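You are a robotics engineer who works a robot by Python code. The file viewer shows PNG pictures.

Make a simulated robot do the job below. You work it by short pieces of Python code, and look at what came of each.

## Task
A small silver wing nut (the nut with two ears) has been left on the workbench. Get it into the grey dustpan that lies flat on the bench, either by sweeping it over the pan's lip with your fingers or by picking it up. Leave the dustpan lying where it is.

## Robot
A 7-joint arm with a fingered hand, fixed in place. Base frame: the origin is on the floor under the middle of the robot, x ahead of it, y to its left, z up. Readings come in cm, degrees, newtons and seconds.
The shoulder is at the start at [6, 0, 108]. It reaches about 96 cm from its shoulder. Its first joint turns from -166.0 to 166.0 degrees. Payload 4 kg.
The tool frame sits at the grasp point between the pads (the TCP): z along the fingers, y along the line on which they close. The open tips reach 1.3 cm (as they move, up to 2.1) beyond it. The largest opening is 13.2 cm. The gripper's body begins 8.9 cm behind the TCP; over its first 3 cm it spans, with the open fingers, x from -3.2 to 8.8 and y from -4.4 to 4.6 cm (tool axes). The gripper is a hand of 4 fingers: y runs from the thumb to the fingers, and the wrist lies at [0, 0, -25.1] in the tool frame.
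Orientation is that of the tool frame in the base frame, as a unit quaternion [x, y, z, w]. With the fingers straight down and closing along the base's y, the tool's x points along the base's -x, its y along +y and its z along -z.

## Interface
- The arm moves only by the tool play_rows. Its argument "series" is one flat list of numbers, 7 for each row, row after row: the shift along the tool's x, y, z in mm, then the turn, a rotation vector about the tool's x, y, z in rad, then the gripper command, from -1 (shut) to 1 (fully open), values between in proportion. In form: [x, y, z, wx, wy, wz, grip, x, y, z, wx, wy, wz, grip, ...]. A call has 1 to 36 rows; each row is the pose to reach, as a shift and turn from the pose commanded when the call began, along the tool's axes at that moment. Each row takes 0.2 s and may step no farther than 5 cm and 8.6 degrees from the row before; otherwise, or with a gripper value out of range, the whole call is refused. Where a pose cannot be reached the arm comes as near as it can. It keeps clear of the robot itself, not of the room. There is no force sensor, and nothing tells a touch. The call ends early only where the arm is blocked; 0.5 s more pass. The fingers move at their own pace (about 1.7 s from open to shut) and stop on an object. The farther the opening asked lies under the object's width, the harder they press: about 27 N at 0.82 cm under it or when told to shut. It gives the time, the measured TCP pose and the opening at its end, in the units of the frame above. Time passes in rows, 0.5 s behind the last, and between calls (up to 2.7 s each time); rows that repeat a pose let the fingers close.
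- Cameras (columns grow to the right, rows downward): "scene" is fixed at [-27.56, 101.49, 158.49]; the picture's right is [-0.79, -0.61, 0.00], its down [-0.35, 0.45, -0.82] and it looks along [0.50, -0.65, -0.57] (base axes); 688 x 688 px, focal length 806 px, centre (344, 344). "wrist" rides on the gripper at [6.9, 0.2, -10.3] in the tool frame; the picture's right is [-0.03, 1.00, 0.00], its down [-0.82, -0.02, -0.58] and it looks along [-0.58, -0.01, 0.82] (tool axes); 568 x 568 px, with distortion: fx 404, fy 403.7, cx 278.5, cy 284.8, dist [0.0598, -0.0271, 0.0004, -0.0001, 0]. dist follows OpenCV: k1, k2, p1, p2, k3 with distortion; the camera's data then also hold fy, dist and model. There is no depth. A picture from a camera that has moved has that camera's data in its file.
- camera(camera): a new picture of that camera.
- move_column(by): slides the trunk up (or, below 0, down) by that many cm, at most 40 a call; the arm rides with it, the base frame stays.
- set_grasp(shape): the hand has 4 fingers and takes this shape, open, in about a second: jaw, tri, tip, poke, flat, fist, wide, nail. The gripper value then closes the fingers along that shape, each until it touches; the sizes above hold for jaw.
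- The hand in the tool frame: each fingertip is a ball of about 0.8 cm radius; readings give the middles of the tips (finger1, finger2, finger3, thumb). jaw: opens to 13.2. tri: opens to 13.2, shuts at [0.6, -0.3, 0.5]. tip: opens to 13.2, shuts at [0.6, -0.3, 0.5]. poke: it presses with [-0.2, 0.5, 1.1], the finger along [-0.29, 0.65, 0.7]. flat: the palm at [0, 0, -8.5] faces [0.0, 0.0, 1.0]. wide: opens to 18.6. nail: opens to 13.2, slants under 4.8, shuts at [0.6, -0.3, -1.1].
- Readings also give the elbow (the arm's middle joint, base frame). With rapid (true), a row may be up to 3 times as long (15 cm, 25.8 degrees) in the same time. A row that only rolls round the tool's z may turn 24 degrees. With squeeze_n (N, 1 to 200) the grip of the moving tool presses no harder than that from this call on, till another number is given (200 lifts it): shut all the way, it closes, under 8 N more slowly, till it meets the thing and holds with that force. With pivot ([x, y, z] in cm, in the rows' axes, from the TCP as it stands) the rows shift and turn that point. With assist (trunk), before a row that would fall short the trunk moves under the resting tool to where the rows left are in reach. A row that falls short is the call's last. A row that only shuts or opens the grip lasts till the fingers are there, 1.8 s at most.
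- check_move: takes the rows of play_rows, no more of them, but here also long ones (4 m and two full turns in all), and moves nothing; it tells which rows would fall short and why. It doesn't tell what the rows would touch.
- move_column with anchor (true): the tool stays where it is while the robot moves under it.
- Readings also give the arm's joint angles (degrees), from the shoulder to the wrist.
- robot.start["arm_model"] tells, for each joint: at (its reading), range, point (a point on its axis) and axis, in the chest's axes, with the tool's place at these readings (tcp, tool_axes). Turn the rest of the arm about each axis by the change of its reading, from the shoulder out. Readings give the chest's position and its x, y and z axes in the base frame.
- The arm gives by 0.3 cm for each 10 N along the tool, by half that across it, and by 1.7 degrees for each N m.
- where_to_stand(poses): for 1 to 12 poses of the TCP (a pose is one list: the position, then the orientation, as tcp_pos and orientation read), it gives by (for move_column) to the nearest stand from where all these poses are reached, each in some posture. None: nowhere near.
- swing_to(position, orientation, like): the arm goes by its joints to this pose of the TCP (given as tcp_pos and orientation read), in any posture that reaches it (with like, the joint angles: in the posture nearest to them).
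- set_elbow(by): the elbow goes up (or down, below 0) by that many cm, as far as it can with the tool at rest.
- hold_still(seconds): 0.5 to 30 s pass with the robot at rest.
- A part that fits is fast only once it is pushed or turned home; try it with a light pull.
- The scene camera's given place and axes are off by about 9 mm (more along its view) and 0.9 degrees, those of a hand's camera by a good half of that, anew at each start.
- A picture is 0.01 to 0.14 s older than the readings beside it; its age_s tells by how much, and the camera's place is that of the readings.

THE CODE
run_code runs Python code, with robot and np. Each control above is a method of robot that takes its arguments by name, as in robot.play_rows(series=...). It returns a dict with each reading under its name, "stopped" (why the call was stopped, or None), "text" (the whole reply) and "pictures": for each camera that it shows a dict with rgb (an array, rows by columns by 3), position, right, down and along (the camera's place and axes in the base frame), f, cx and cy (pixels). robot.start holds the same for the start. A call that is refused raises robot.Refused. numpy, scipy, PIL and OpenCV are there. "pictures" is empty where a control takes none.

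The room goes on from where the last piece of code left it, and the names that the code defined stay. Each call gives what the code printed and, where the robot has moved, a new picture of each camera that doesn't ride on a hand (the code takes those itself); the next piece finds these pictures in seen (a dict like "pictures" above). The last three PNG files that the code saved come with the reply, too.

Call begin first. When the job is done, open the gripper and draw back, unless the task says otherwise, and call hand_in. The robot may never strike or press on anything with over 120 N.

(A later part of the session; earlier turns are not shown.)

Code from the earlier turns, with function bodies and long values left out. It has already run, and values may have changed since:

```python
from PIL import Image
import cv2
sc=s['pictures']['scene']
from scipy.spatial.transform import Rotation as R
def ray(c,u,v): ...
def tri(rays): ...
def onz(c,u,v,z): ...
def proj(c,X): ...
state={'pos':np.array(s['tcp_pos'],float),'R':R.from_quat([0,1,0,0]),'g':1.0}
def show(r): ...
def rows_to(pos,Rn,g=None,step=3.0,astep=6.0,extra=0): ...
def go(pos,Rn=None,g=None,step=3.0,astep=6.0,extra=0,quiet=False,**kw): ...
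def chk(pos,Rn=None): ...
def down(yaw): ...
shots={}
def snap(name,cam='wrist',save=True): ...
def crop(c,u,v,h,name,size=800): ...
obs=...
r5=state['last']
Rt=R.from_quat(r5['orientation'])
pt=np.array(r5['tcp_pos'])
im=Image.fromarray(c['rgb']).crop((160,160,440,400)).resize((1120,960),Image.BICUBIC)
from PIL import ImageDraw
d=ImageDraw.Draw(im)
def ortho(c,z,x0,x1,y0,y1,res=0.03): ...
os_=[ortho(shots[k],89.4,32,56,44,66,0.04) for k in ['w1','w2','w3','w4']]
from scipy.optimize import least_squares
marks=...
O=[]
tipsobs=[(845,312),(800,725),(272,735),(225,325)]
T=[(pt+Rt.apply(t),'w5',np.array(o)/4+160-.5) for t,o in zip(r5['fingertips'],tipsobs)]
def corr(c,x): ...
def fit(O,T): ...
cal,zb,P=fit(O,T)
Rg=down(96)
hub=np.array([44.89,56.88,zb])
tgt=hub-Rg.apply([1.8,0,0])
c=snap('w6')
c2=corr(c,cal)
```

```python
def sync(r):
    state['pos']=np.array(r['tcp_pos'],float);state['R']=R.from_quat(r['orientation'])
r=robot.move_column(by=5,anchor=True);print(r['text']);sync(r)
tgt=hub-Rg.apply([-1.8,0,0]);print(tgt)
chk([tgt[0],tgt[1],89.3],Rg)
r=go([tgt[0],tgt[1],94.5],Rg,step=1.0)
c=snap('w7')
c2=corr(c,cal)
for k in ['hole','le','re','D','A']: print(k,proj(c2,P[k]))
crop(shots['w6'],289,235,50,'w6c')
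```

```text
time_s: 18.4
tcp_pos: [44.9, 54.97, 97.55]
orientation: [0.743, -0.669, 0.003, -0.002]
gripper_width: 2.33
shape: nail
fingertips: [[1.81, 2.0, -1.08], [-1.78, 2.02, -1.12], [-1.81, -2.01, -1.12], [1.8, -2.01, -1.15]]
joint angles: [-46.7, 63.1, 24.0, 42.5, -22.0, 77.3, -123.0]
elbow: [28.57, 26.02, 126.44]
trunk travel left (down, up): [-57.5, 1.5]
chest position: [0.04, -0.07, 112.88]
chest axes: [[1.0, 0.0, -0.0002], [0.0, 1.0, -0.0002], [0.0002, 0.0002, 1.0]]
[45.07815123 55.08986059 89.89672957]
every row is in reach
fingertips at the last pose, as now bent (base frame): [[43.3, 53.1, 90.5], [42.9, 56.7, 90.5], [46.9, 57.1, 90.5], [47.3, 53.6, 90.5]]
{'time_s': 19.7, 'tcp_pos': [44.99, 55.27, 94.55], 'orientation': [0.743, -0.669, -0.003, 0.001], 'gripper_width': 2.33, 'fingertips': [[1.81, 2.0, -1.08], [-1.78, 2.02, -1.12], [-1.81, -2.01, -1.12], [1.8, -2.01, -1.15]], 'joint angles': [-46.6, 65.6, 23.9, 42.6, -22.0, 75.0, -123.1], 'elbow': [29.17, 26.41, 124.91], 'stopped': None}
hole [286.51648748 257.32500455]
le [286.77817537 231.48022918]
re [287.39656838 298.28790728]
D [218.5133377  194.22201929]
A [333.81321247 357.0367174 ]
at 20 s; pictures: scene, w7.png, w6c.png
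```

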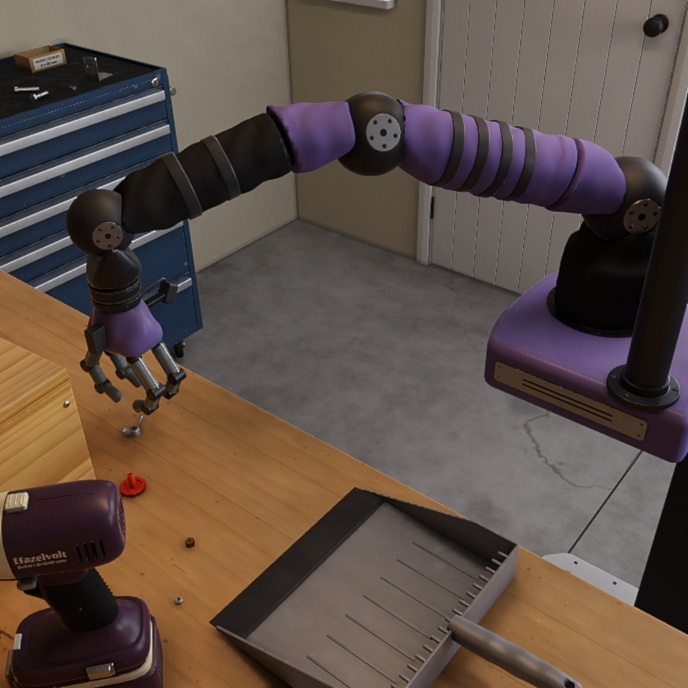

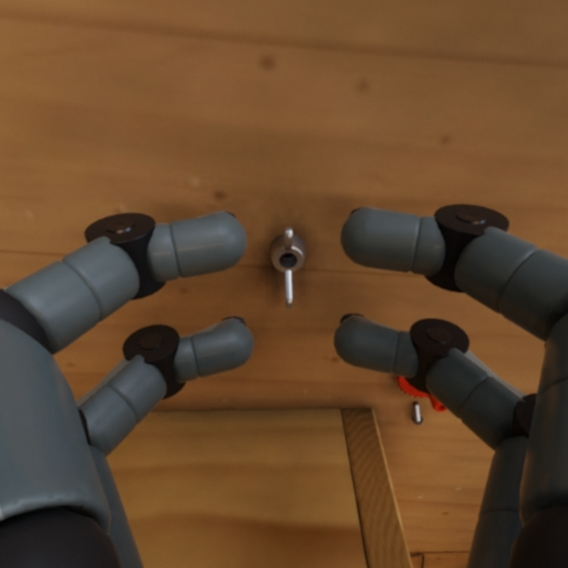

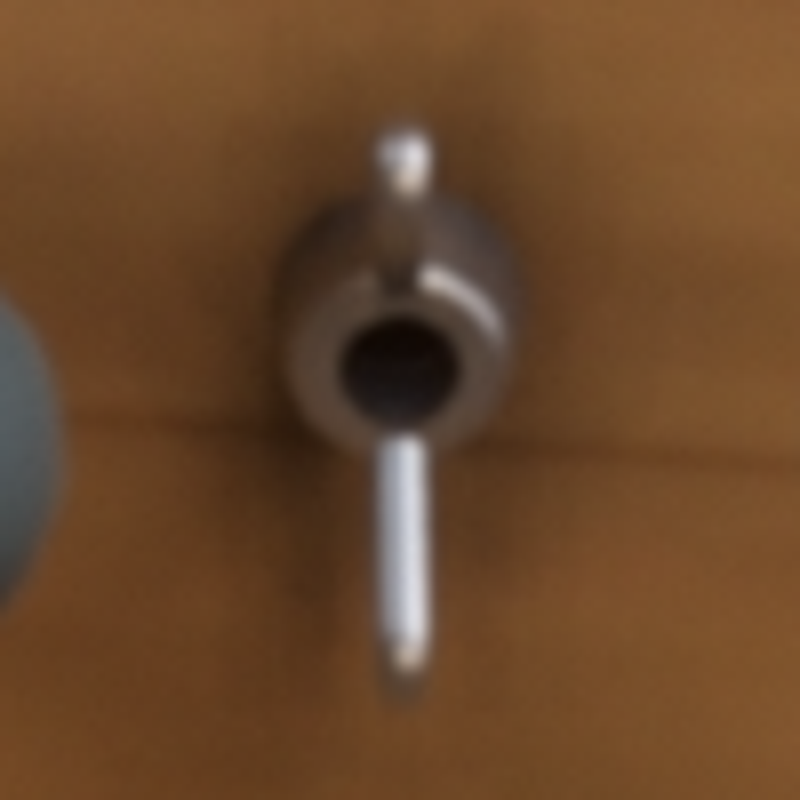

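```python
O+= [('hole','w6',np.array([288.5,231.2])),('hole','w7',np.array([288,260.5])),('D','w6',np.array([230.5,174])),('D','w7',np.array([219,195.5])),
     ('E','w6',np.array([272,61])),('E','w7',np.array([267,63])),('F','w6',np.array([351,80])),('F','w7',np.array([362,87])),('G','w6',np.array([422.5,125.5])),('G','w7',np.array([446,139]))]
cal,zb,P=fit(O,T)
rl=state['last']
for sh in ['w6','w7']:
    X=onz(corr(shots[sh],cal),*[o[2] for o in O if o[0]=='hole' and o[1]==sh][0],P['hole'][2]);print(X)
print(R.from_quat(rl['orientation']).inv().apply(X-np.array(rl['tcp_pos'])))
```

```text
rms 0.9139379128930667 t [-0.27  0.09 -0.42] rot [ 0.3  -0.19  0.05] bench 90.03 sd [0.031 0.029 0.067 0.002 0.001 0.003 0.078]
A [41.75 63.37 90.03]
B [50.52 63.8  90.03]
C [54.28 60.93 90.03]
D [47.74 54.71 90.03]
E [46.12 50.02 90.03]
F [42.88 50.46 90.03]
G [39.52 51.96 90.04]
hole [44.82 56.95 90.92]
le [45.04 55.26 91.66]
re [44.74 58.39 91.68]
[44.7842762  57.03278692 90.92282333]
[44.83467876 56.95859246 90.92282333]
[-1.68424849 -0.0420074   3.63227507]
at 20 s; pictures: none, as the robot has not moved
```

```python
p=state['pos'].copy()
r=go([p[0],p[1]-0.05,92.5],step=0.7)
r=go([p[0],p[1]-0.05,90.8],step=0.5)
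c=snap('w8')
crop(c,293,325,110,'w8c',880)
print(proj(corr(c,cal),P['hole']))
```

```text
{'time_s': 20.7, 'tcp_pos': [45.01, 55.04, 92.47], 'orientation': [0.743, -0.669, -0.004, 0.002], 'gripper_width': 2.33, 'fingertips': [[1.81, 2.0, -1.08], [-1.78, 2.02, -1.12], [-1.81, -2.01, -1.12], [1.8, -2.01, -1.15]], 'joint angles': [-46.3, 66.5, 23.7, 44.4, -22.3, 72.4, -122.7], 'elbow': [29.21, 26.38, 124.04], 'stopped': None}
{'time_s': 21.8, 'tcp_pos': [45.07, 55.0, 90.88], 'orientation': [0.743, -0.669, -0.003, 0.001], 'gripper_width': 2.33, 'fingertips': [[1.81, 2.0, -1.08], [-1.78, 2.02, -1.12], [-1.81, -2.01, -1.12], [1.8, -2.01, -1.15]], 'joint angles': [-46.2, 67.6, 23.5, 44.8, -22.5, 71.0, -122.6], 'elbow': [29.66, 26.76, 123.52], 'stopped': None}
[293.92909064 320.27912959]
at 22 s; pictures: scene, w8.png, w8c.png
```

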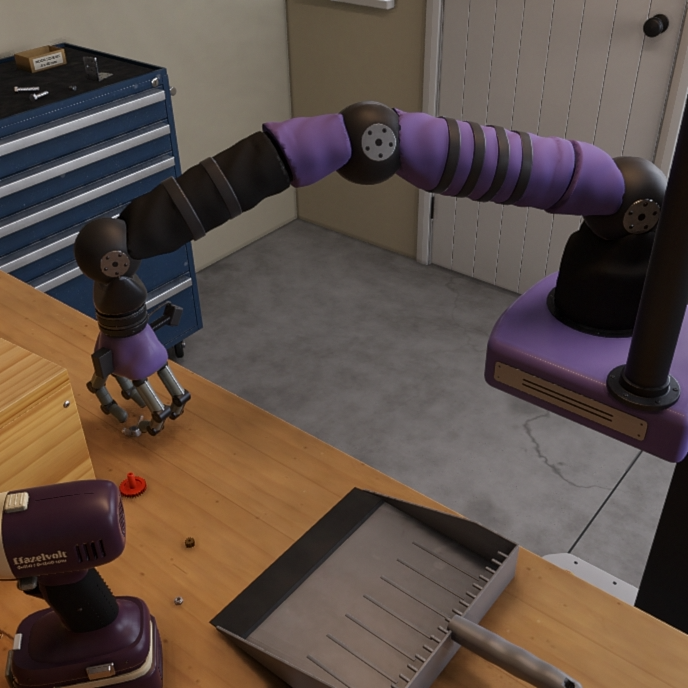

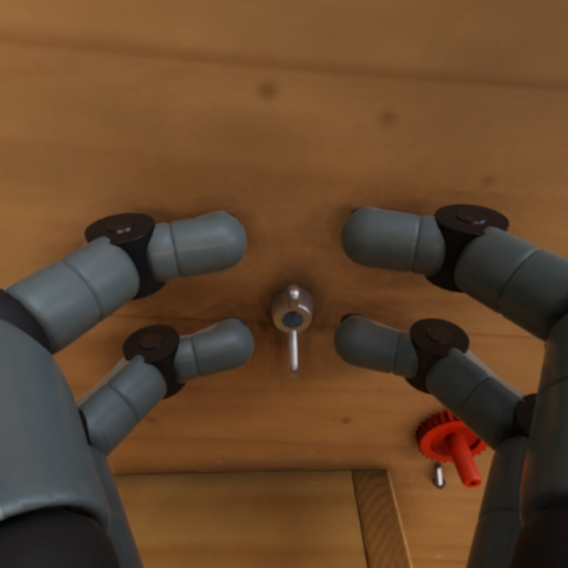

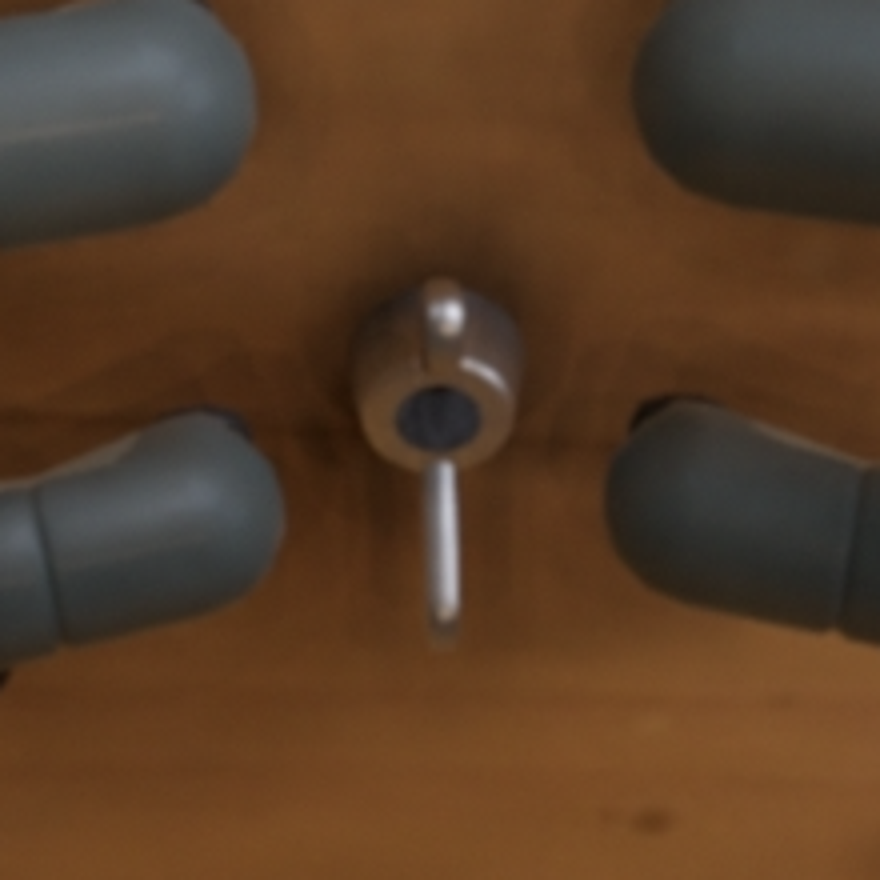

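```python
p=state['pos'].copy();p[1]+=0.12;p[0]-=0.03
for z in [90.2,89.9,89.65]:
    r=go([p[0],p[1],z],step=0.3,quiet=True)
    print(z,r['tcp_pos'],r['orientation'],r['gripper_width'],r['fingertips'],r['stopped'])
c=snap('w9')
crop(c,293,325,110,'w9c',880)
print(proj(corr(c,cal),P['hole']))
```

```text
90.2 [44.96, 55.16, 90.39] [0.743, -0.669, -0.004, 0.002] 2.33 [[1.81, 2.0, -1.08], [-1.78, 2.02, -1.12], [-1.81, -2.01, -1.12], [1.8, -2.01, -1.15]] None
89.9 [45.06, 55.2, 90.08] [0.743, -0.669, -0.003, 0.001] 2.33 [[1.81, 2.0, -1.08], [-1.78, 2.02, -1.12], [-1.81, -2.01, -1.12], [1.8, -2.01, -1.15]] None
89.65 [45.15, 55.17, 89.91] [0.743, -0.669, -0.003, 0.001] 2.33 [[1.81, 2.0, -1.08], [-1.78, 2.02, -1.12], [-1.81, -2.01, -1.12], [1.8, -2.01, -1.15]] None
[294.05677054 340.70954293]
at 24 s; pictures: scene, w9.png, w9c.png
```

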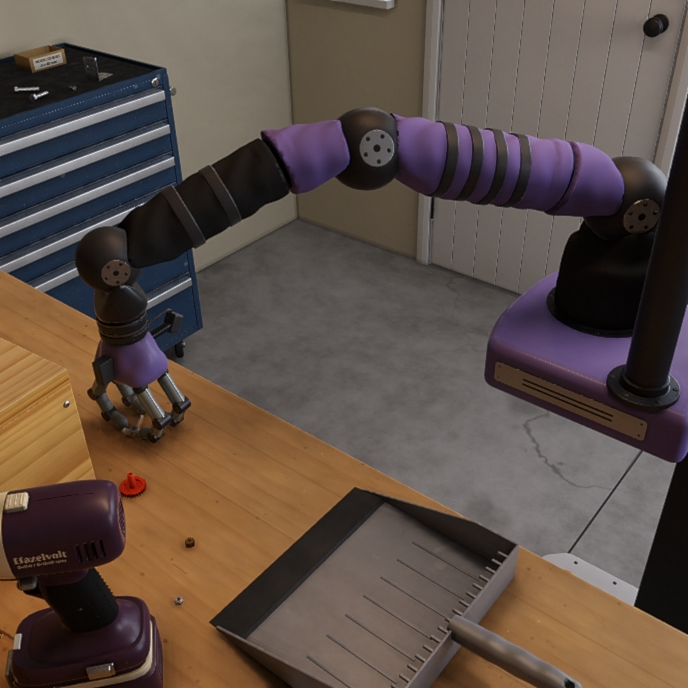

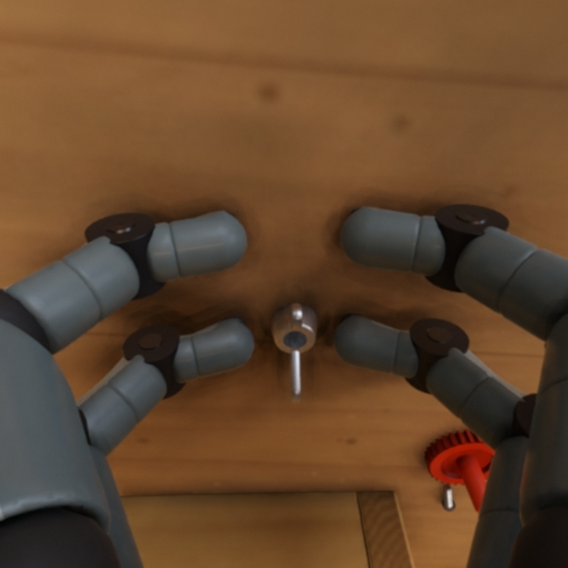

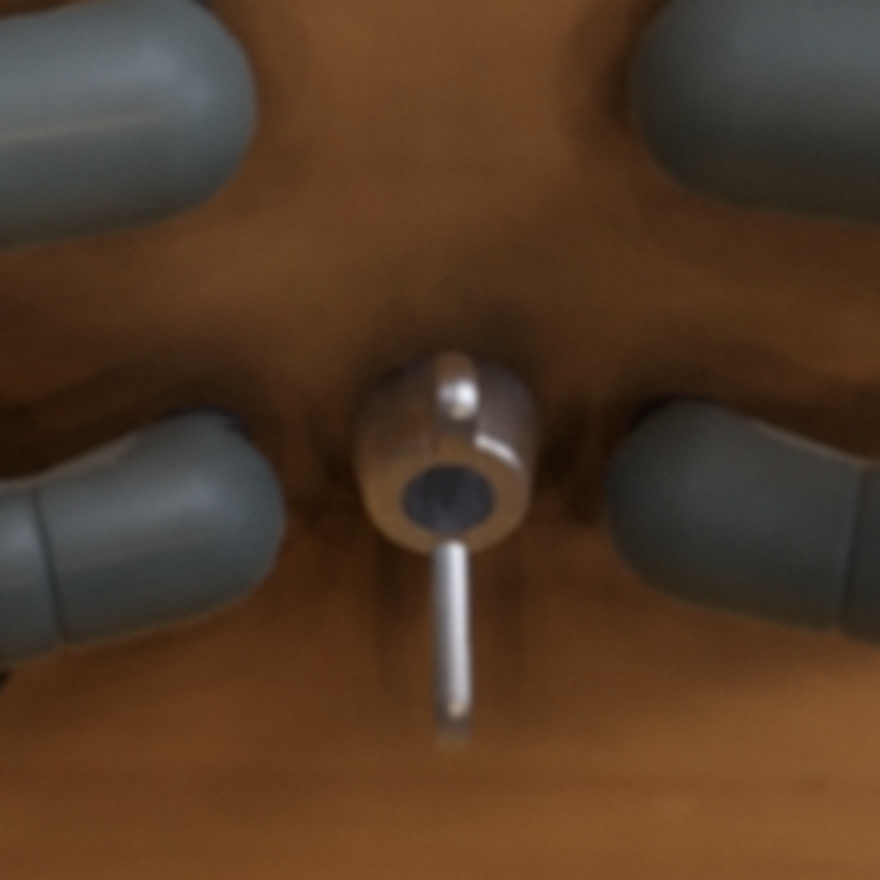

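```python
p=state['pos'].copy()
for z in [89.4]:
    r=go([p[0],p[1],z],step=0.3,quiet=True)
    print(z,r['tcp_pos'],r['orientation'],r['gripper_width'],r['fingertips'],r['stopped'])
c=snap('w10')
crop(c,293,325,110,'w10c',880)
print(proj(corr(c,cal),P['hole']))
```

```text
89.4 [45.1, 55.27, 89.62] [0.743, -0.669, -0.003, 0.001] 2.35 [[1.81, 2.0, -1.08], [-1.78, 2.02, -1.12], [-1.81, -2.01, -1.12], [1.8, -2.01, -1.15]] None
[291.62082565 345.51078692]
at 24 s; pictures: scene, w10.png, w10c.png
```

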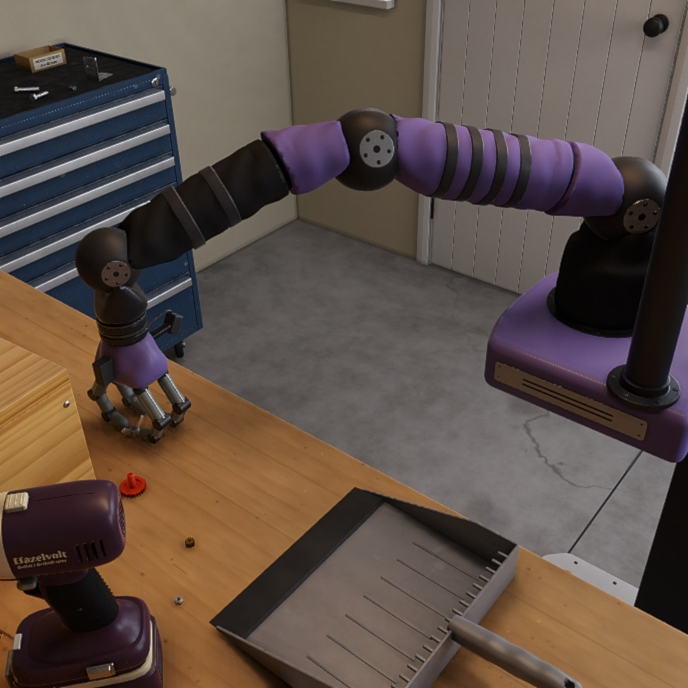

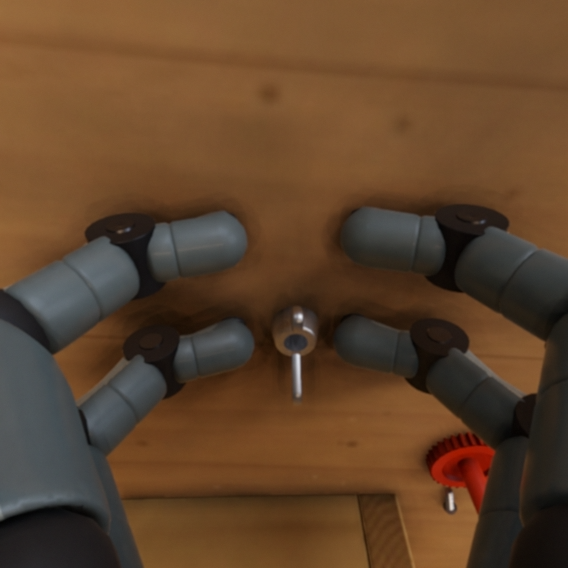

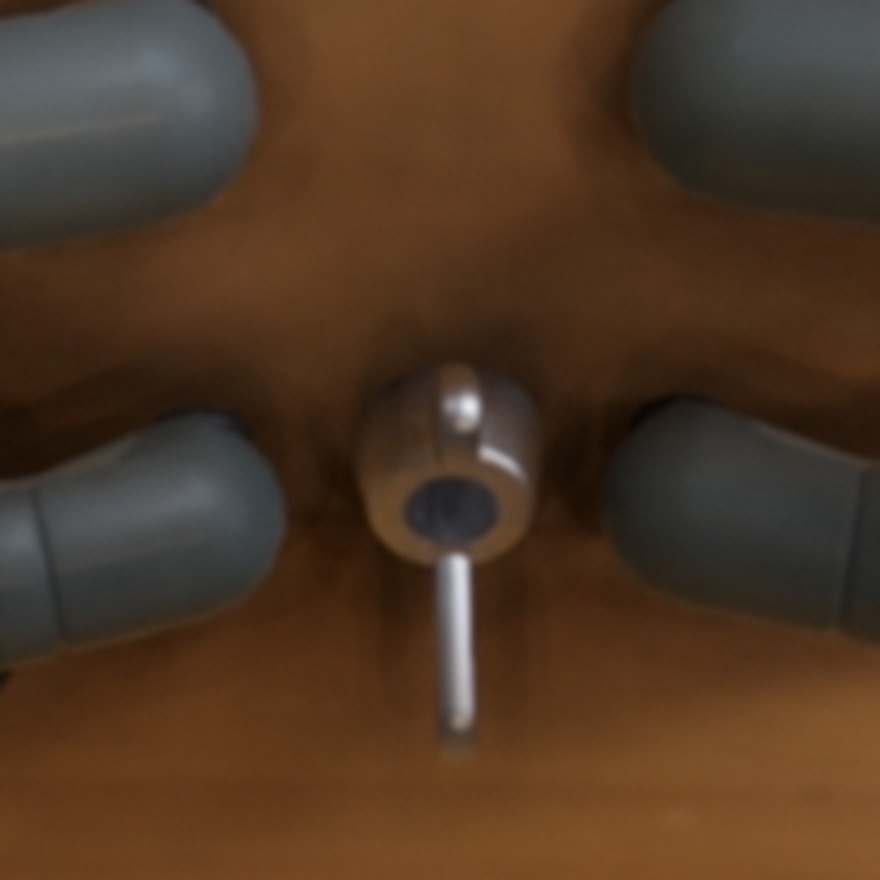

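```python
r=go(state['pos'],g=-1,extra=5,squeeze_n=5)
c=snap('w11')
crop(c,293,325,110,'w11c',880)
```

```text
{'time_s': 25.8, 'tcp_pos': [45.08, 55.26, 89.63], 'orientation': [0.743, -0.669, -0.003, 0.001], 'gripper_width': 0.29, 'fingertips': [[1.75, 0.56, -1.09], [-1.8, 1.23, -1.15], [-1.8, -1.42, -1.1], [1.79, -0.75, -1.04]], 'joint angles': [-46.5, 69.0, 23.4, 44.2, -22.7, 70.2, -122.6], 'elbow': [29.53, 26.8, 122.65], 'stopped': None}
at 26 s; pictures: scene, w11.png, w11c.png
```

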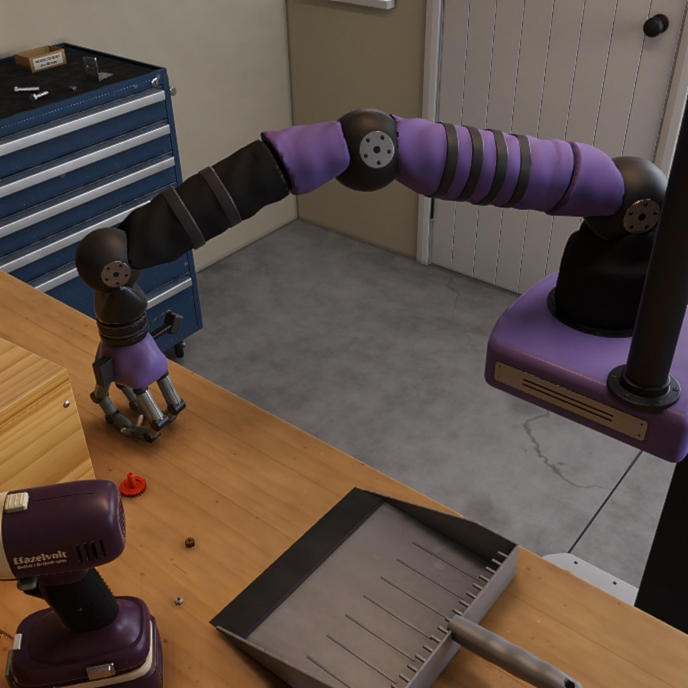

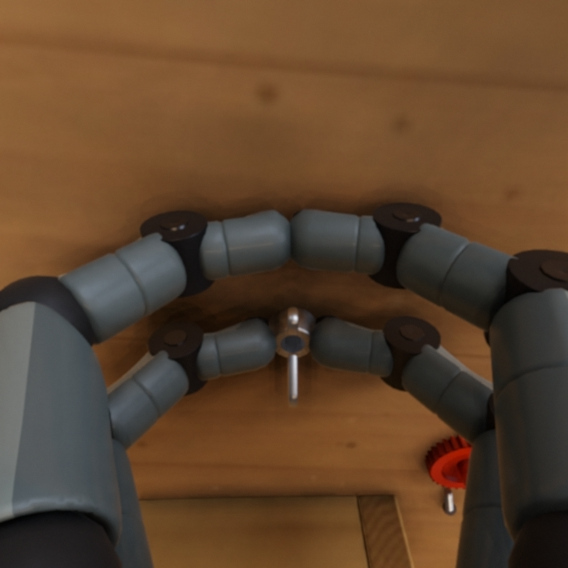

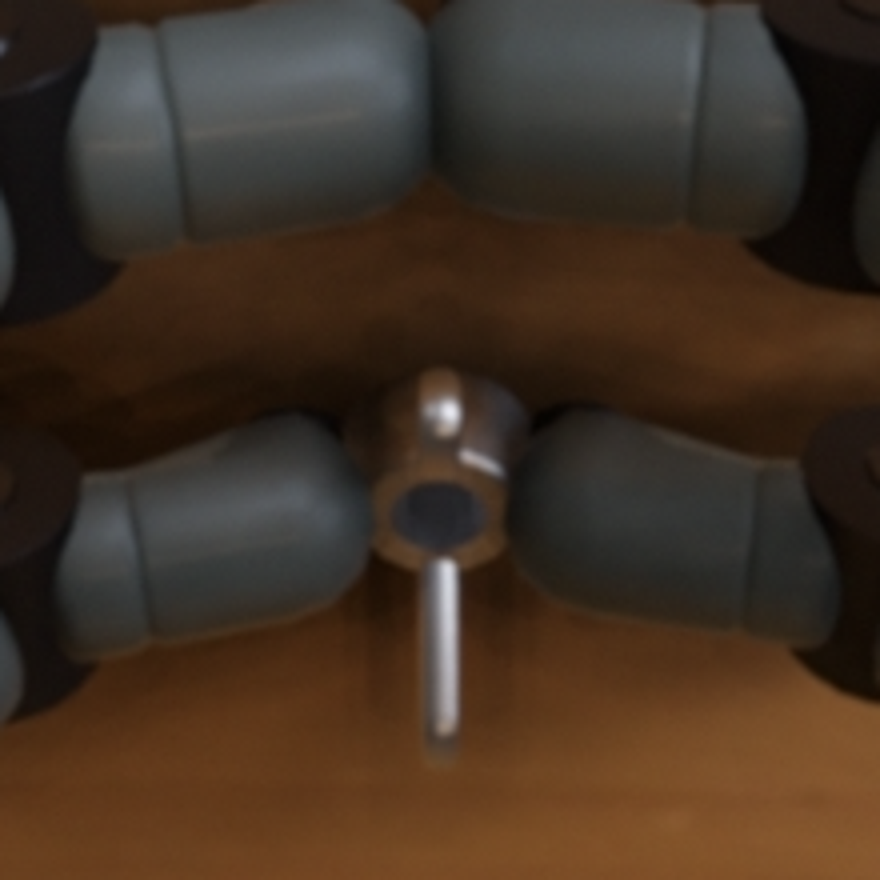

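```python
p=state['pos'].copy()
r=go([p[0],p[1],92.5],step=0.5)
c=snap('w12')
crop(c,293,325,110,'w12c',880)
```

```text
{'time_s': 27.8, 'tcp_pos': [44.84, 55.33, 92.56], 'orientation': [0.743, -0.669, -0.003, 0.001], 'gripper_width': 0.28, 'fingertips': [[1.81, 0.5, -1.12], [-1.83, 1.21, -1.18], [-1.77, -1.3, -1.12], [1.79, -0.75, -1.04]], 'joint angles': [-46.5, 66.7, 23.8, 43.7, -22.3, 72.9, -122.8], 'elbow': [29.19, 26.72, 124.29], 'stopped': None}
at 28 s; pictures: scene, w12.png, w12c.png
```

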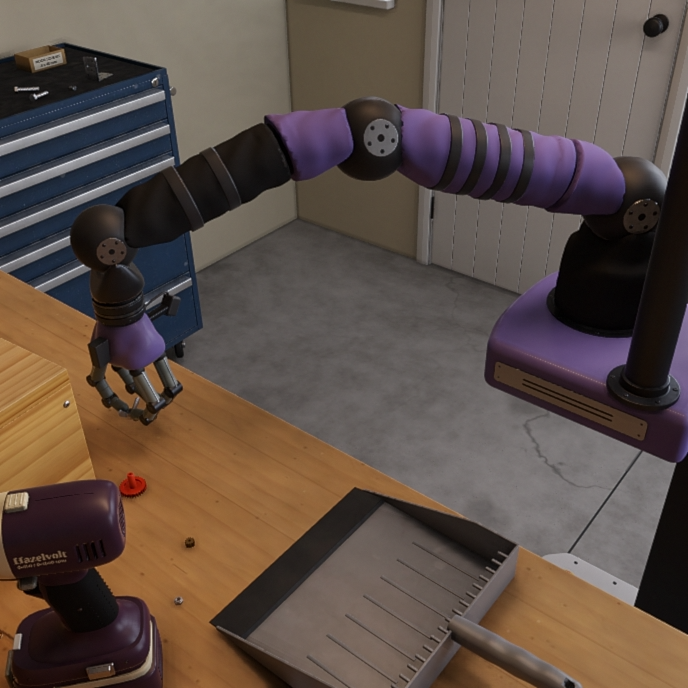

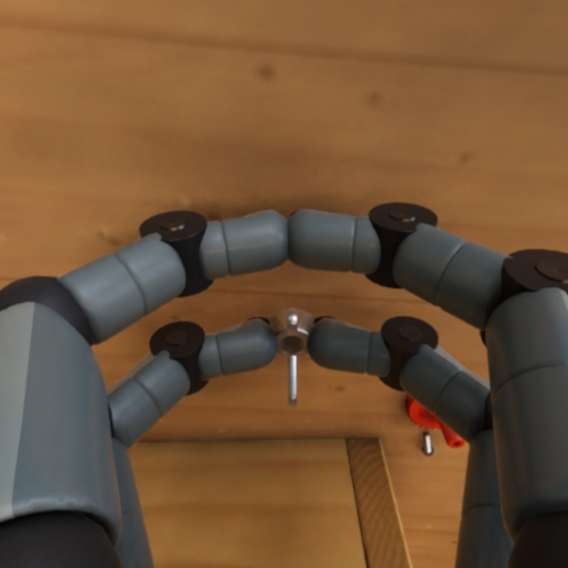

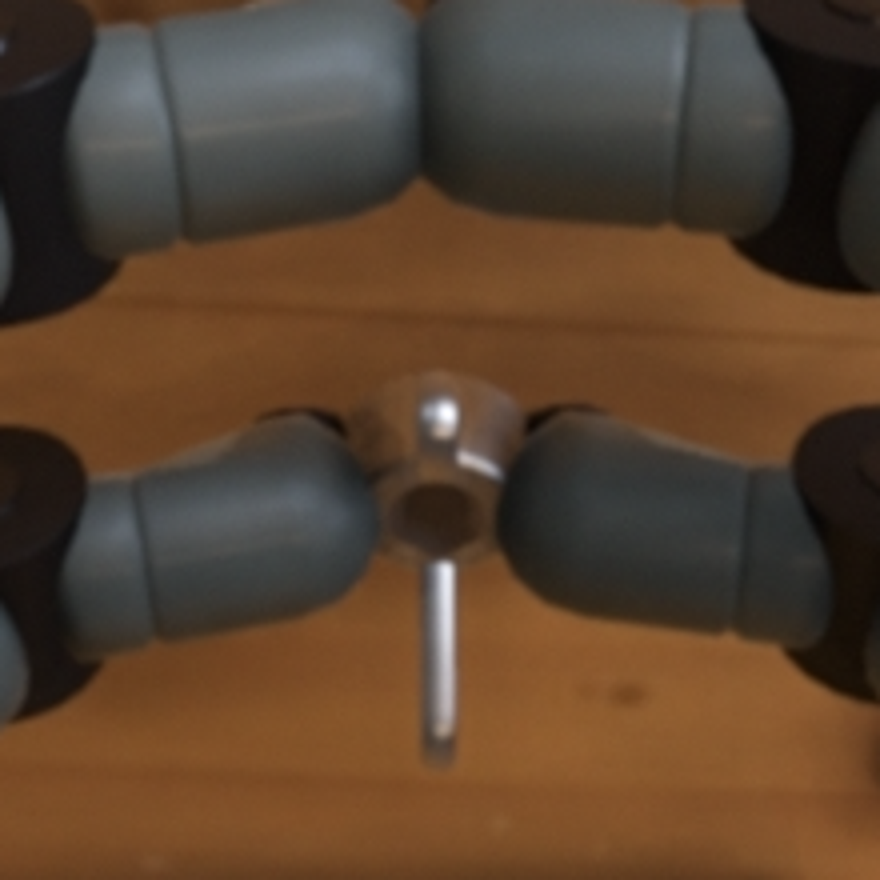

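```python
print(onz(sc,134,428,90.9),onz(sc,189,541,90.5))
for n,q in dict(lipL=(211,622),lipR=(356,488),innerL=(246,638),innerR=(384,503),floorbackR=(497,572),mid=(370,610)).items(): print(n,onz(sc,*q,90.2).round(1))
print('drill rear',onz(sc,125,520,106).round(1))
p=state['pos'].copy()
r=go([p[0]-2,p[1],97],step=0.8,quiet=True)
chk([20,55.5,98])
r=go([20,55.5,98],step=1.5)
c=snap('w13')
```

```text
[41.08627704 56.50208917 90.9       ] [22.21363607 64.8485011  90.5       ]
lipL [13.1 70.5 90.2]
lipR [12.9 47.1 90.2]
innerL [ 9.1 69.7 90.2]
innerR [ 8.9 47.  90.2]
floorbackR [-6.2 47.8 90.2]
mid [ 1.5 59.8 90.2]
drill rear [ 17.  75. 106.]
every row is in reach
fingertips at the last pose, as now bent (base frame): [[19.7, 53.7, 99.3], [18.7, 57.2, 99.4], [21.2, 57.4, 99.3], [20.9, 53.8, 99.3]]
{'time_s': 33.3, 'tcp_pos': [20.0, 55.52, 98.24], 'orientation': [0.743, -0.669, -0.004, 0.001], 'gripper_width': 0.28, 'fingertips': [[1.81, 0.5, -1.12], [-1.83, 1.21, -1.18], [-1.77, -1.3, -1.12], [1.79, -0.75, -1.04]], 'joint angles': [-59.3, 44.2, 26.8, 81.0, -20.8, 59.6, -96.0], 'elbow': [18.91, 25.08, 137.0], 'stopped': None}
at 33 s; pictures: scene, w13.png
```

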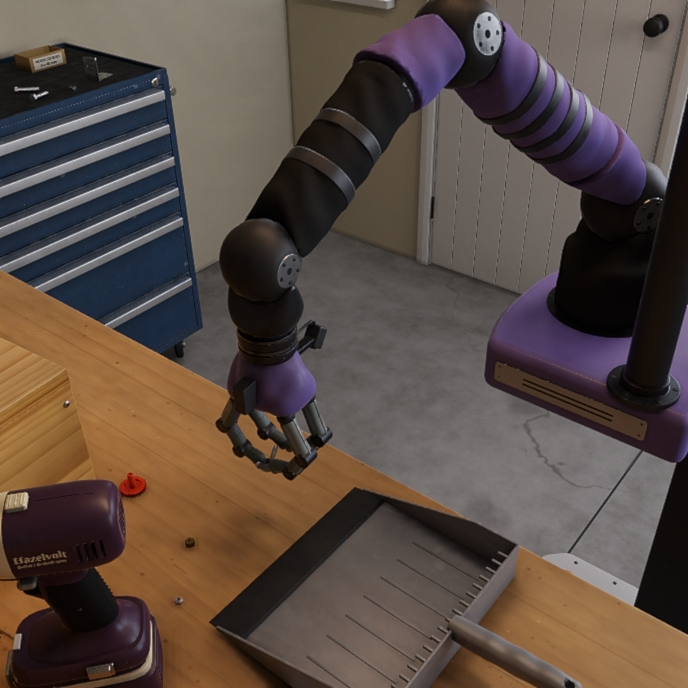

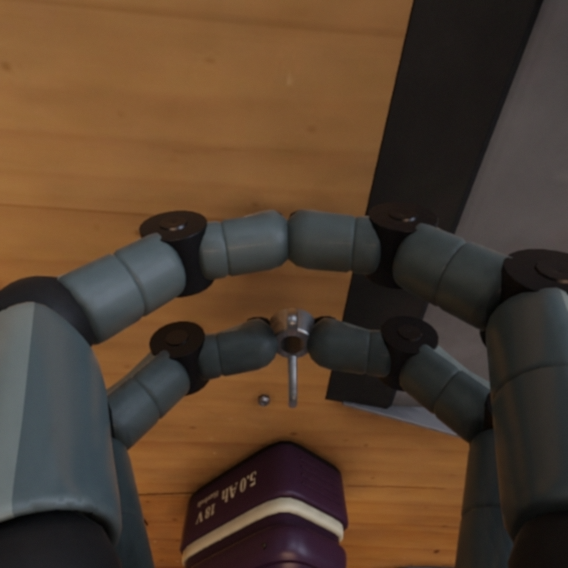

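```python
c2=corr(shots['w13'],cal)
for n,q in dict(lipcorner=(326,399),lip0=(413,2),inner0=(541,2),inner1=(456,228),hexn=(264,400)).items(): print(n,onz(c2,*q,90.1).round(1))
r=go([6,57,99.5],step=1.5)
c=snap('w14')
```

```text
lipcorner [15.8 71.2 90.1]
lip0 [15.8 48.2 90.1]
inner0 [11.  47.9 90.1]
inner1 [11.  57.3 90.1]
hexn [20.1 71.6 90.1]
{'time_s': 35.8, 'tcp_pos': [6.03, 57.25, 99.83], 'orientation': [0.743, -0.669, -0.003, 0.001], 'gripper_width': 0.28, 'fingertips': [[1.81, 0.5, -1.12], [-1.83, 1.21, -1.18], [-1.77, -1.3, -1.12], [1.79, -0.75, -1.04]], 'joint angles': [-73.6, 42.9, 26.6, 80.7, -19.9, 60.9, -82.4], 'elbow': [12.16, 26.87, 137.59], 'stopped': None}
at 36 s; pictures: scene, w14.png
```

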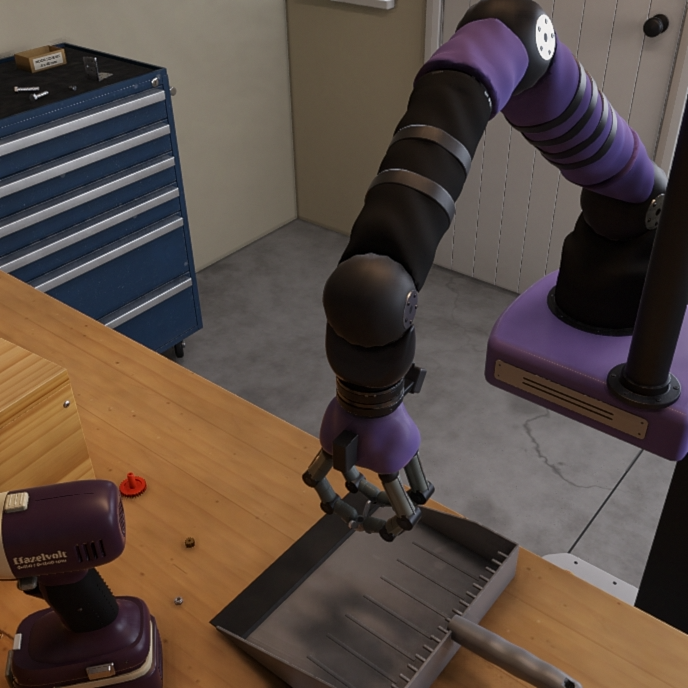

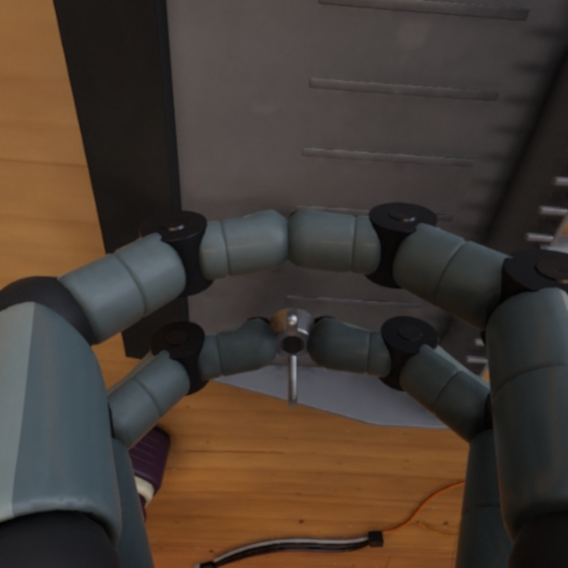

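```python
c2=corr(shots['w14'],cal)
for n,q in dict(r0=(320,2),r0e=(527,14),r1=(310,82),r1e=(497,96),r2=(303,152),r2e=(472,162),r4=(287,298),back=(520,150),inner=(175,120),lip=(80,120),corner=(127,356),spot=(263,104)).items(): print(n,onz(c2,*q,90.3).round(1))
print(tri([ray(c2,127,356),ray(corr(shots['w13'],cal),326,399)]))
r=go([6.3,57,94.5],step=1.0)
c=snap('w15')
```

```text
r0 [ 5.1 50.1 90.3]
r0e [-3.4 50.  90.3]
r1 [ 5.1 53.  90.3]
r1e [-3.4 53.  90.3]
r2 [ 5.1 56.1 90.3]
r2e [-3.4 56.  90.3]
r4 [ 5.1 65.2 90.3]
back [-5.5 55.3 90.3]
inner [11.3 55.1 90.3]
lip [15.6 55.5 90.3]
corner [15.6 71.  90.3]
spot [ 7.2 54.1 90.3]
(array([15.74807483, 71.2954024 , 90.01811696]), [0.01, 0.01])
{'time_s': 37.6, 'tcp_pos': [6.24, 57.25, 94.88], 'orientation': [0.743, -0.669, -0.003, 0.001], 'gripper_width': 0.28, 'fingertips': [[1.81, 0.5, -1.12], [-1.83, 1.21, -1.18], [-1.77, -1.3, -1.12], [1.79, -0.75, -1.04]], 'joint angles': [-73.8, 46.7, 25.4, 82.7, -21.8, 55.3, -81.3], 'elbow': [12.56, 28.47, 135.86], 'stopped': None}
at 38 s; pictures: scene, w15.png
```

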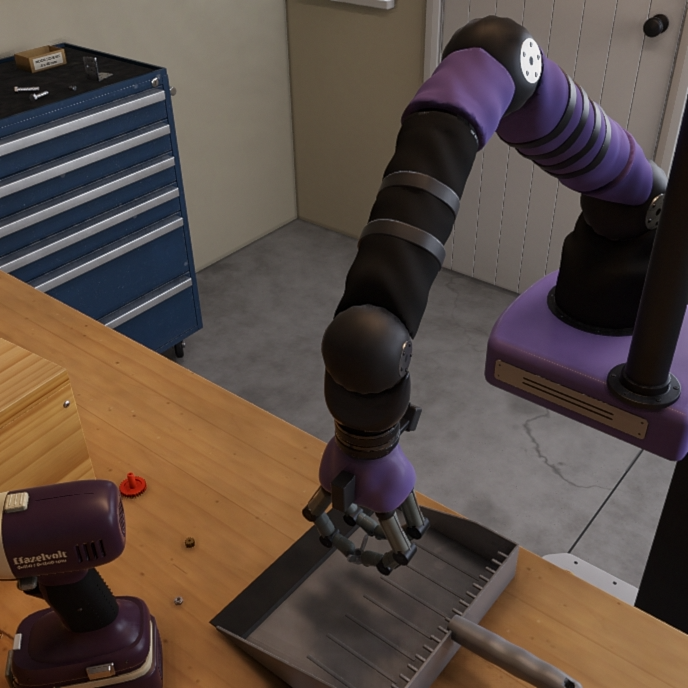

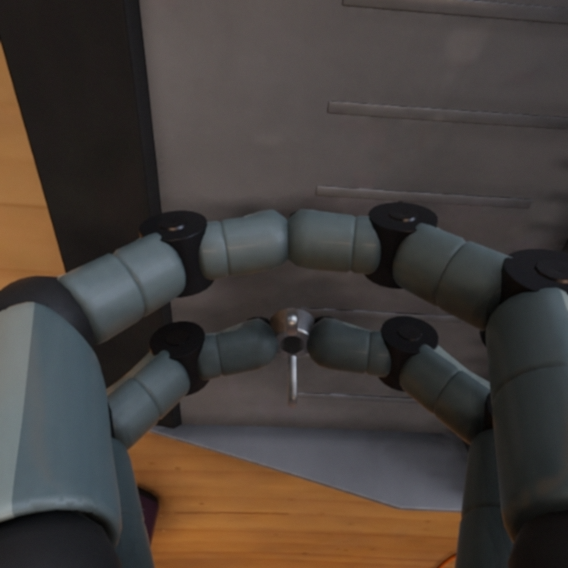

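```python
a=corr(shots['w14'],cal);b=corr(shots['w15'],cal)
for p,q in [((310,82),(329,106)),((303,152),(317,190)),((412,37),(463,48)),((472,162),(528,203)),((287,298),(298,396)),((376,425),(402,508))]:
    print(tri([ray(a,*p),ray(b,*q)]))
```

```text
(array([ 4.97379508, 53.28662025, 88.55926829]), [0.01, 0.01])
(array([ 5.00306435, 56.52769859, 88.97730597]), [0.05, 0.05])
(array([ 0.66233914, 51.07728688, 89.00625534]), [0.03, 0.03])
(array([-3.72929719, 56.25660065, 89.59756929]), [0.03, 0.03])
(array([ 5.77547036, 60.01590305, 97.2240006 ]), [0.1, 0.1])
(array([-0.98405317, 71.50138104, 94.65262896]), [0.06, 0.06])
at 38 s; pictures: none, as the robot has not moved
```

```python
r=go([5.5,55.55,93],step=0.8,quiet=True)
r=go([5.5,55.55,90.8],step=0.5)
c=snap('w16')
```

```text
{'time_s': 39.8, 'tcp_pos': [5.53, 55.67, 91.28], 'orientation': [0.743, -0.669, -0.003, 0.001], 'gripper_width': 0.28, 'fingertips': [[1.81, 0.5, -1.12], [-1.83, 1.21, -1.18], [-1.77, -1.3, -1.12], [1.79, -0.75, -1.04]], 'joint angles': [-74.4, 47.8, 24.4, 88.0, -23.3, 49.1, -78.9], 'elbow': [12.31, 29.06, 135.67], 'stopped': None}
at 40 s; pictures: scene, w16.png
```

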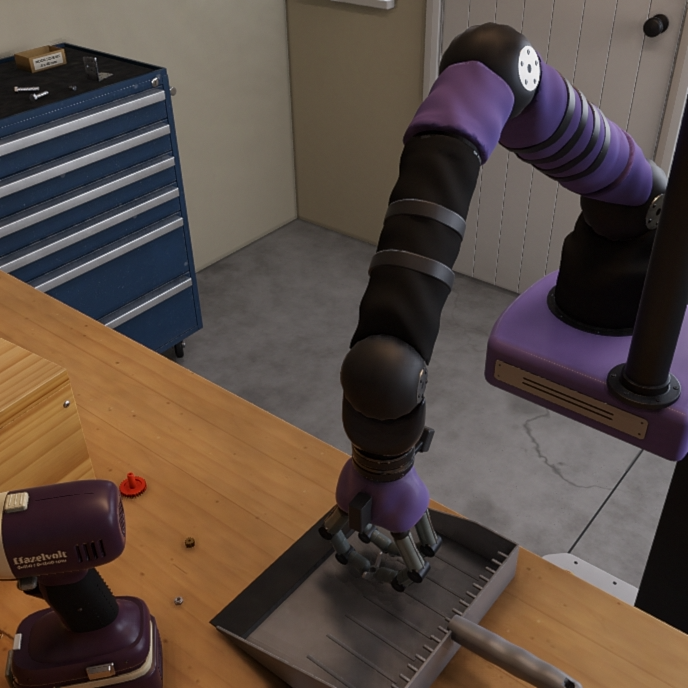

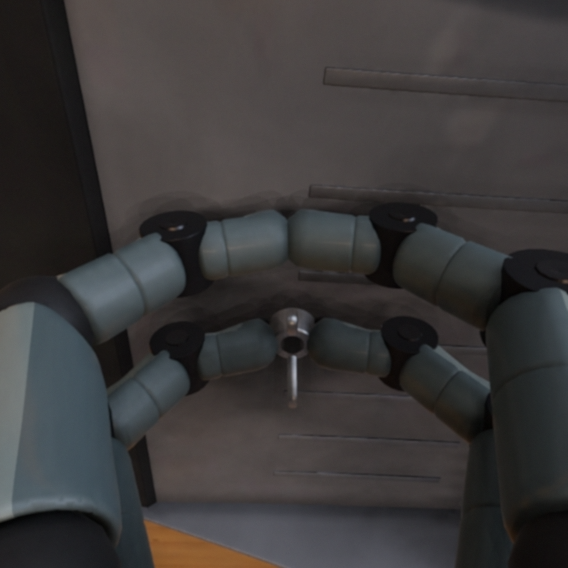

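```python
d=corr(shots['w16'],cal)
print(tri([ray(a,310,82),ray(b,329,106),ray(d,310,191)]))
print(tri([ray(a,303,152),ray(b,317,190),ray(d,299,275)]))
print(tri([ray(a,412,37),ray(b,463,48),ray(d,467,124)]))
r=go([5.45,55.65,89.9],step=0.3)
c=snap('w17')
```

```text
(array([ 5.24559791, 52.87423294, 91.0438942 ]), [0.07, 0.09, 0.03])
(array([ 5.20074026, 55.92997911, 90.74662185]), [0.09, 0.11, 0.03])
(array([ 0.99311823, 51.03698162, 89.98498959]), [0.05, 0.08, 0.03])
{'time_s': 40.9, 'tcp_pos': [5.48, 55.66, 90.4], 'orientation': [0.743, -0.669, -0.003, 0.001], 'gripper_width': 0.28, 'fingertips': [[1.81, 0.5, -1.12], [-1.83, 1.21, -1.18], [-1.77, -1.3, -1.12], [1.79, -0.75, -1.04]], 'joint angles': [-74.8, 48.8, 24.1, 87.9, -23.7, 48.2, -78.5], 'elbow': [12.14, 29.51, 135.06], 'stopped': None}
!!! err 0.5009990019950139 time_s: 40.9
tcp_pos: [5.48, 55.66, 90.4]
orientation: [0.743, -0.669, -0.003, 0.001]
gripper_width: 0.28
shape: nail
fingertips: [[1.81, 0.5, -1.12], [-1.83, 1.21, -1.18], [-1.77, -1.3, -1.12], [1.79, -0.75, -1.04]]
joint angles: [-74.8, 48.8, 24.1, 87.9, -23.7, 48.2, -78.5]
elbow: [12.14, 29.51, 135.06]
joints allow a turn about the tool's z of: [200.0, -120.0]
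trunk travel left (down, up): [-57.5, 1.5]
chest position: [0.09, -0.0, 112.95]
chest axes: [[1.0, 0.0, -0.0001], [0.0, 1.0, -0.0002], [0.0001, 0.0002, 1.0]]
at 41 s; pictures: scene, w17.png
```

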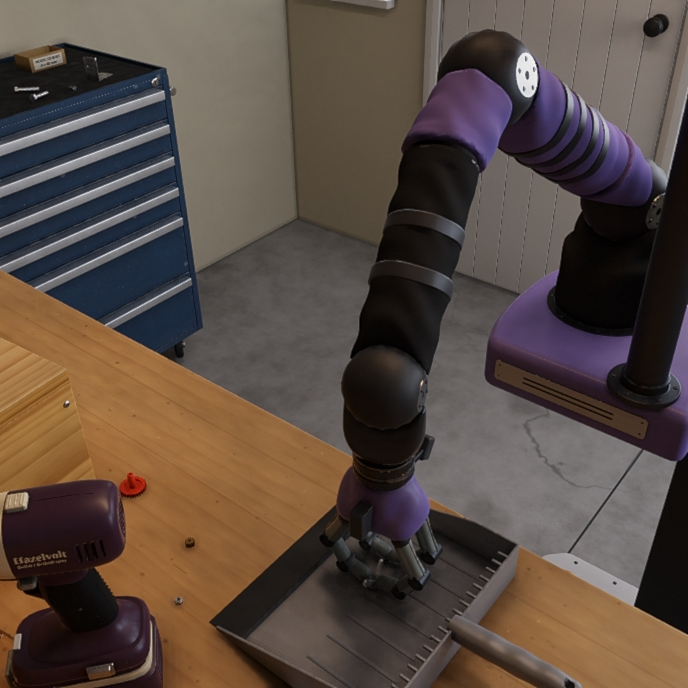

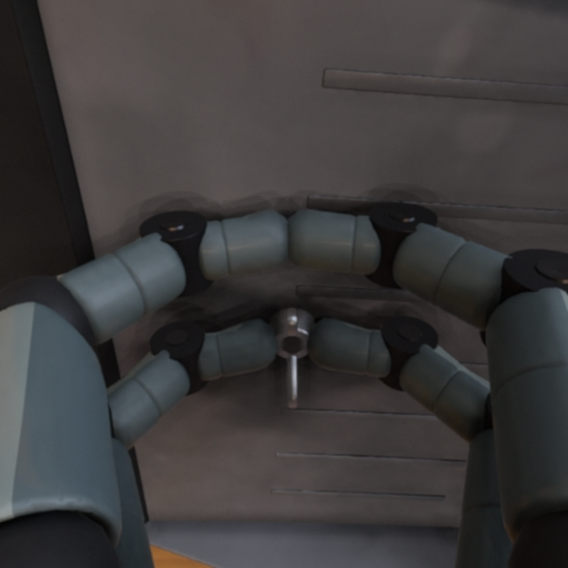

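```python
r=go([5.45,55.65,89.6],step=0.3,quiet=True)
c=snap('w18')
r=go(state['pos'],g=-0.62,extra=4)
c=snap('w19')
```

```text
{'time_s': 44.2, 'tcp_pos': [5.37, 55.64, 90.0], 'orientation': [0.743, -0.669, -0.003, 0.001], 'gripper_width': 2.19, 'fingertips': [[1.85, 1.56, -1.2], [-1.78, 1.6, -1.25], [-1.76, -1.63, -1.26], [1.7, -1.88, -1.22]], 'joint angles': [-74.9, 49.0, 24.0, 88.2, -23.9, 47.8, -78.4], 'elbow': [12.28, 29.29, 134.43], 'stopped': None}
at 44 s; pictures: scene, w18.png, w19.png
```

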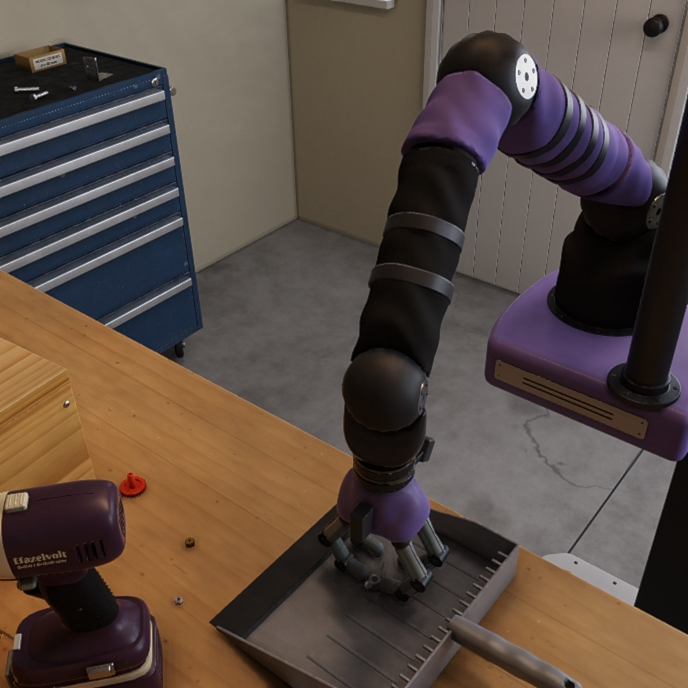

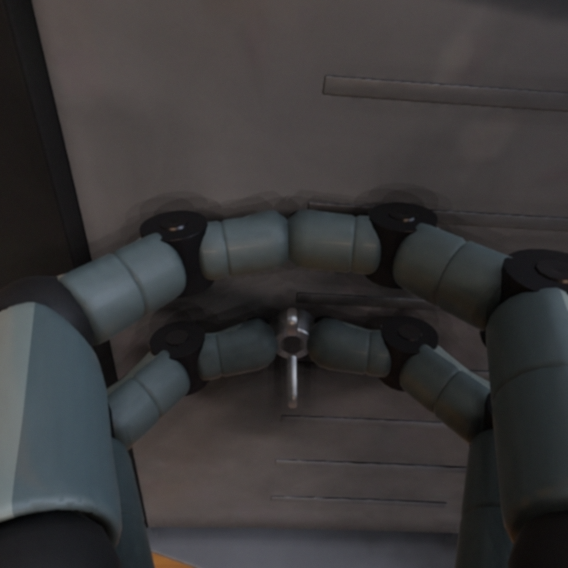

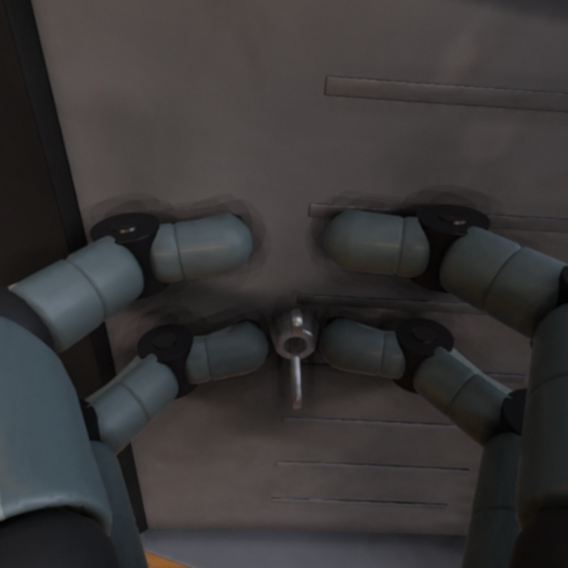

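```python
p=state['pos'].copy()
r=go([p[0],p[1],93],step=0.4,quiet=True)
c=snap('w20')
r=go([p[0],p[1],104],step=1.5)
c=snap('w21')
```

```text
{'time_s': 48.5, 'tcp_pos': [5.47, 55.66, 104.55], 'orientation': [0.743, -0.669, -0.003, 0.001], 'gripper_width': 2.54, 'fingertips': [[1.76, 2.0, -1.07], [-1.71, 2.07, -1.08], [-1.73, -2.05, -1.02], [1.73, -2.19, -1.1]], 'joint angles': [-72.9, 37.6, 27.5, 81.4, -17.6, 65.1, -83.1], 'elbow': [11.76, 24.54, 140.32], 'stopped': None}
!!! err 0.5504543577809125 time_s: 48.5
tcp_pos: [5.47, 55.66, 104.55]
orientation: [0.743, -0.669, -0.003, 0.001]
gripper_width: 2.54
shape: nail
fingertips: [[1.76, 2.0, -1.07], [-1.71, 2.07, -1.08], [-1.73, -2.05, -1.02], [1.73, -2.19, -1.1]]
joint angles: [-72.9, 37.6, 27.5, 81.4, -17.6, 65.1, -83.1]
elbow: [11.76, 24.54, 140.32]
joints allow a turn about the tool's z of: [240.0, -110.0]
trunk travel left (down, up): [-57.5, 1.5]
chest position: [-0.08, 0.09, 112.99]
chest axes: [[1.0, 0.0, -0.0001], [0.0, 1.0, -0.0003], [0.0001, 0.0003, 1.0]]
at 48 s; pictures: scene, w20.png, w21.png
```

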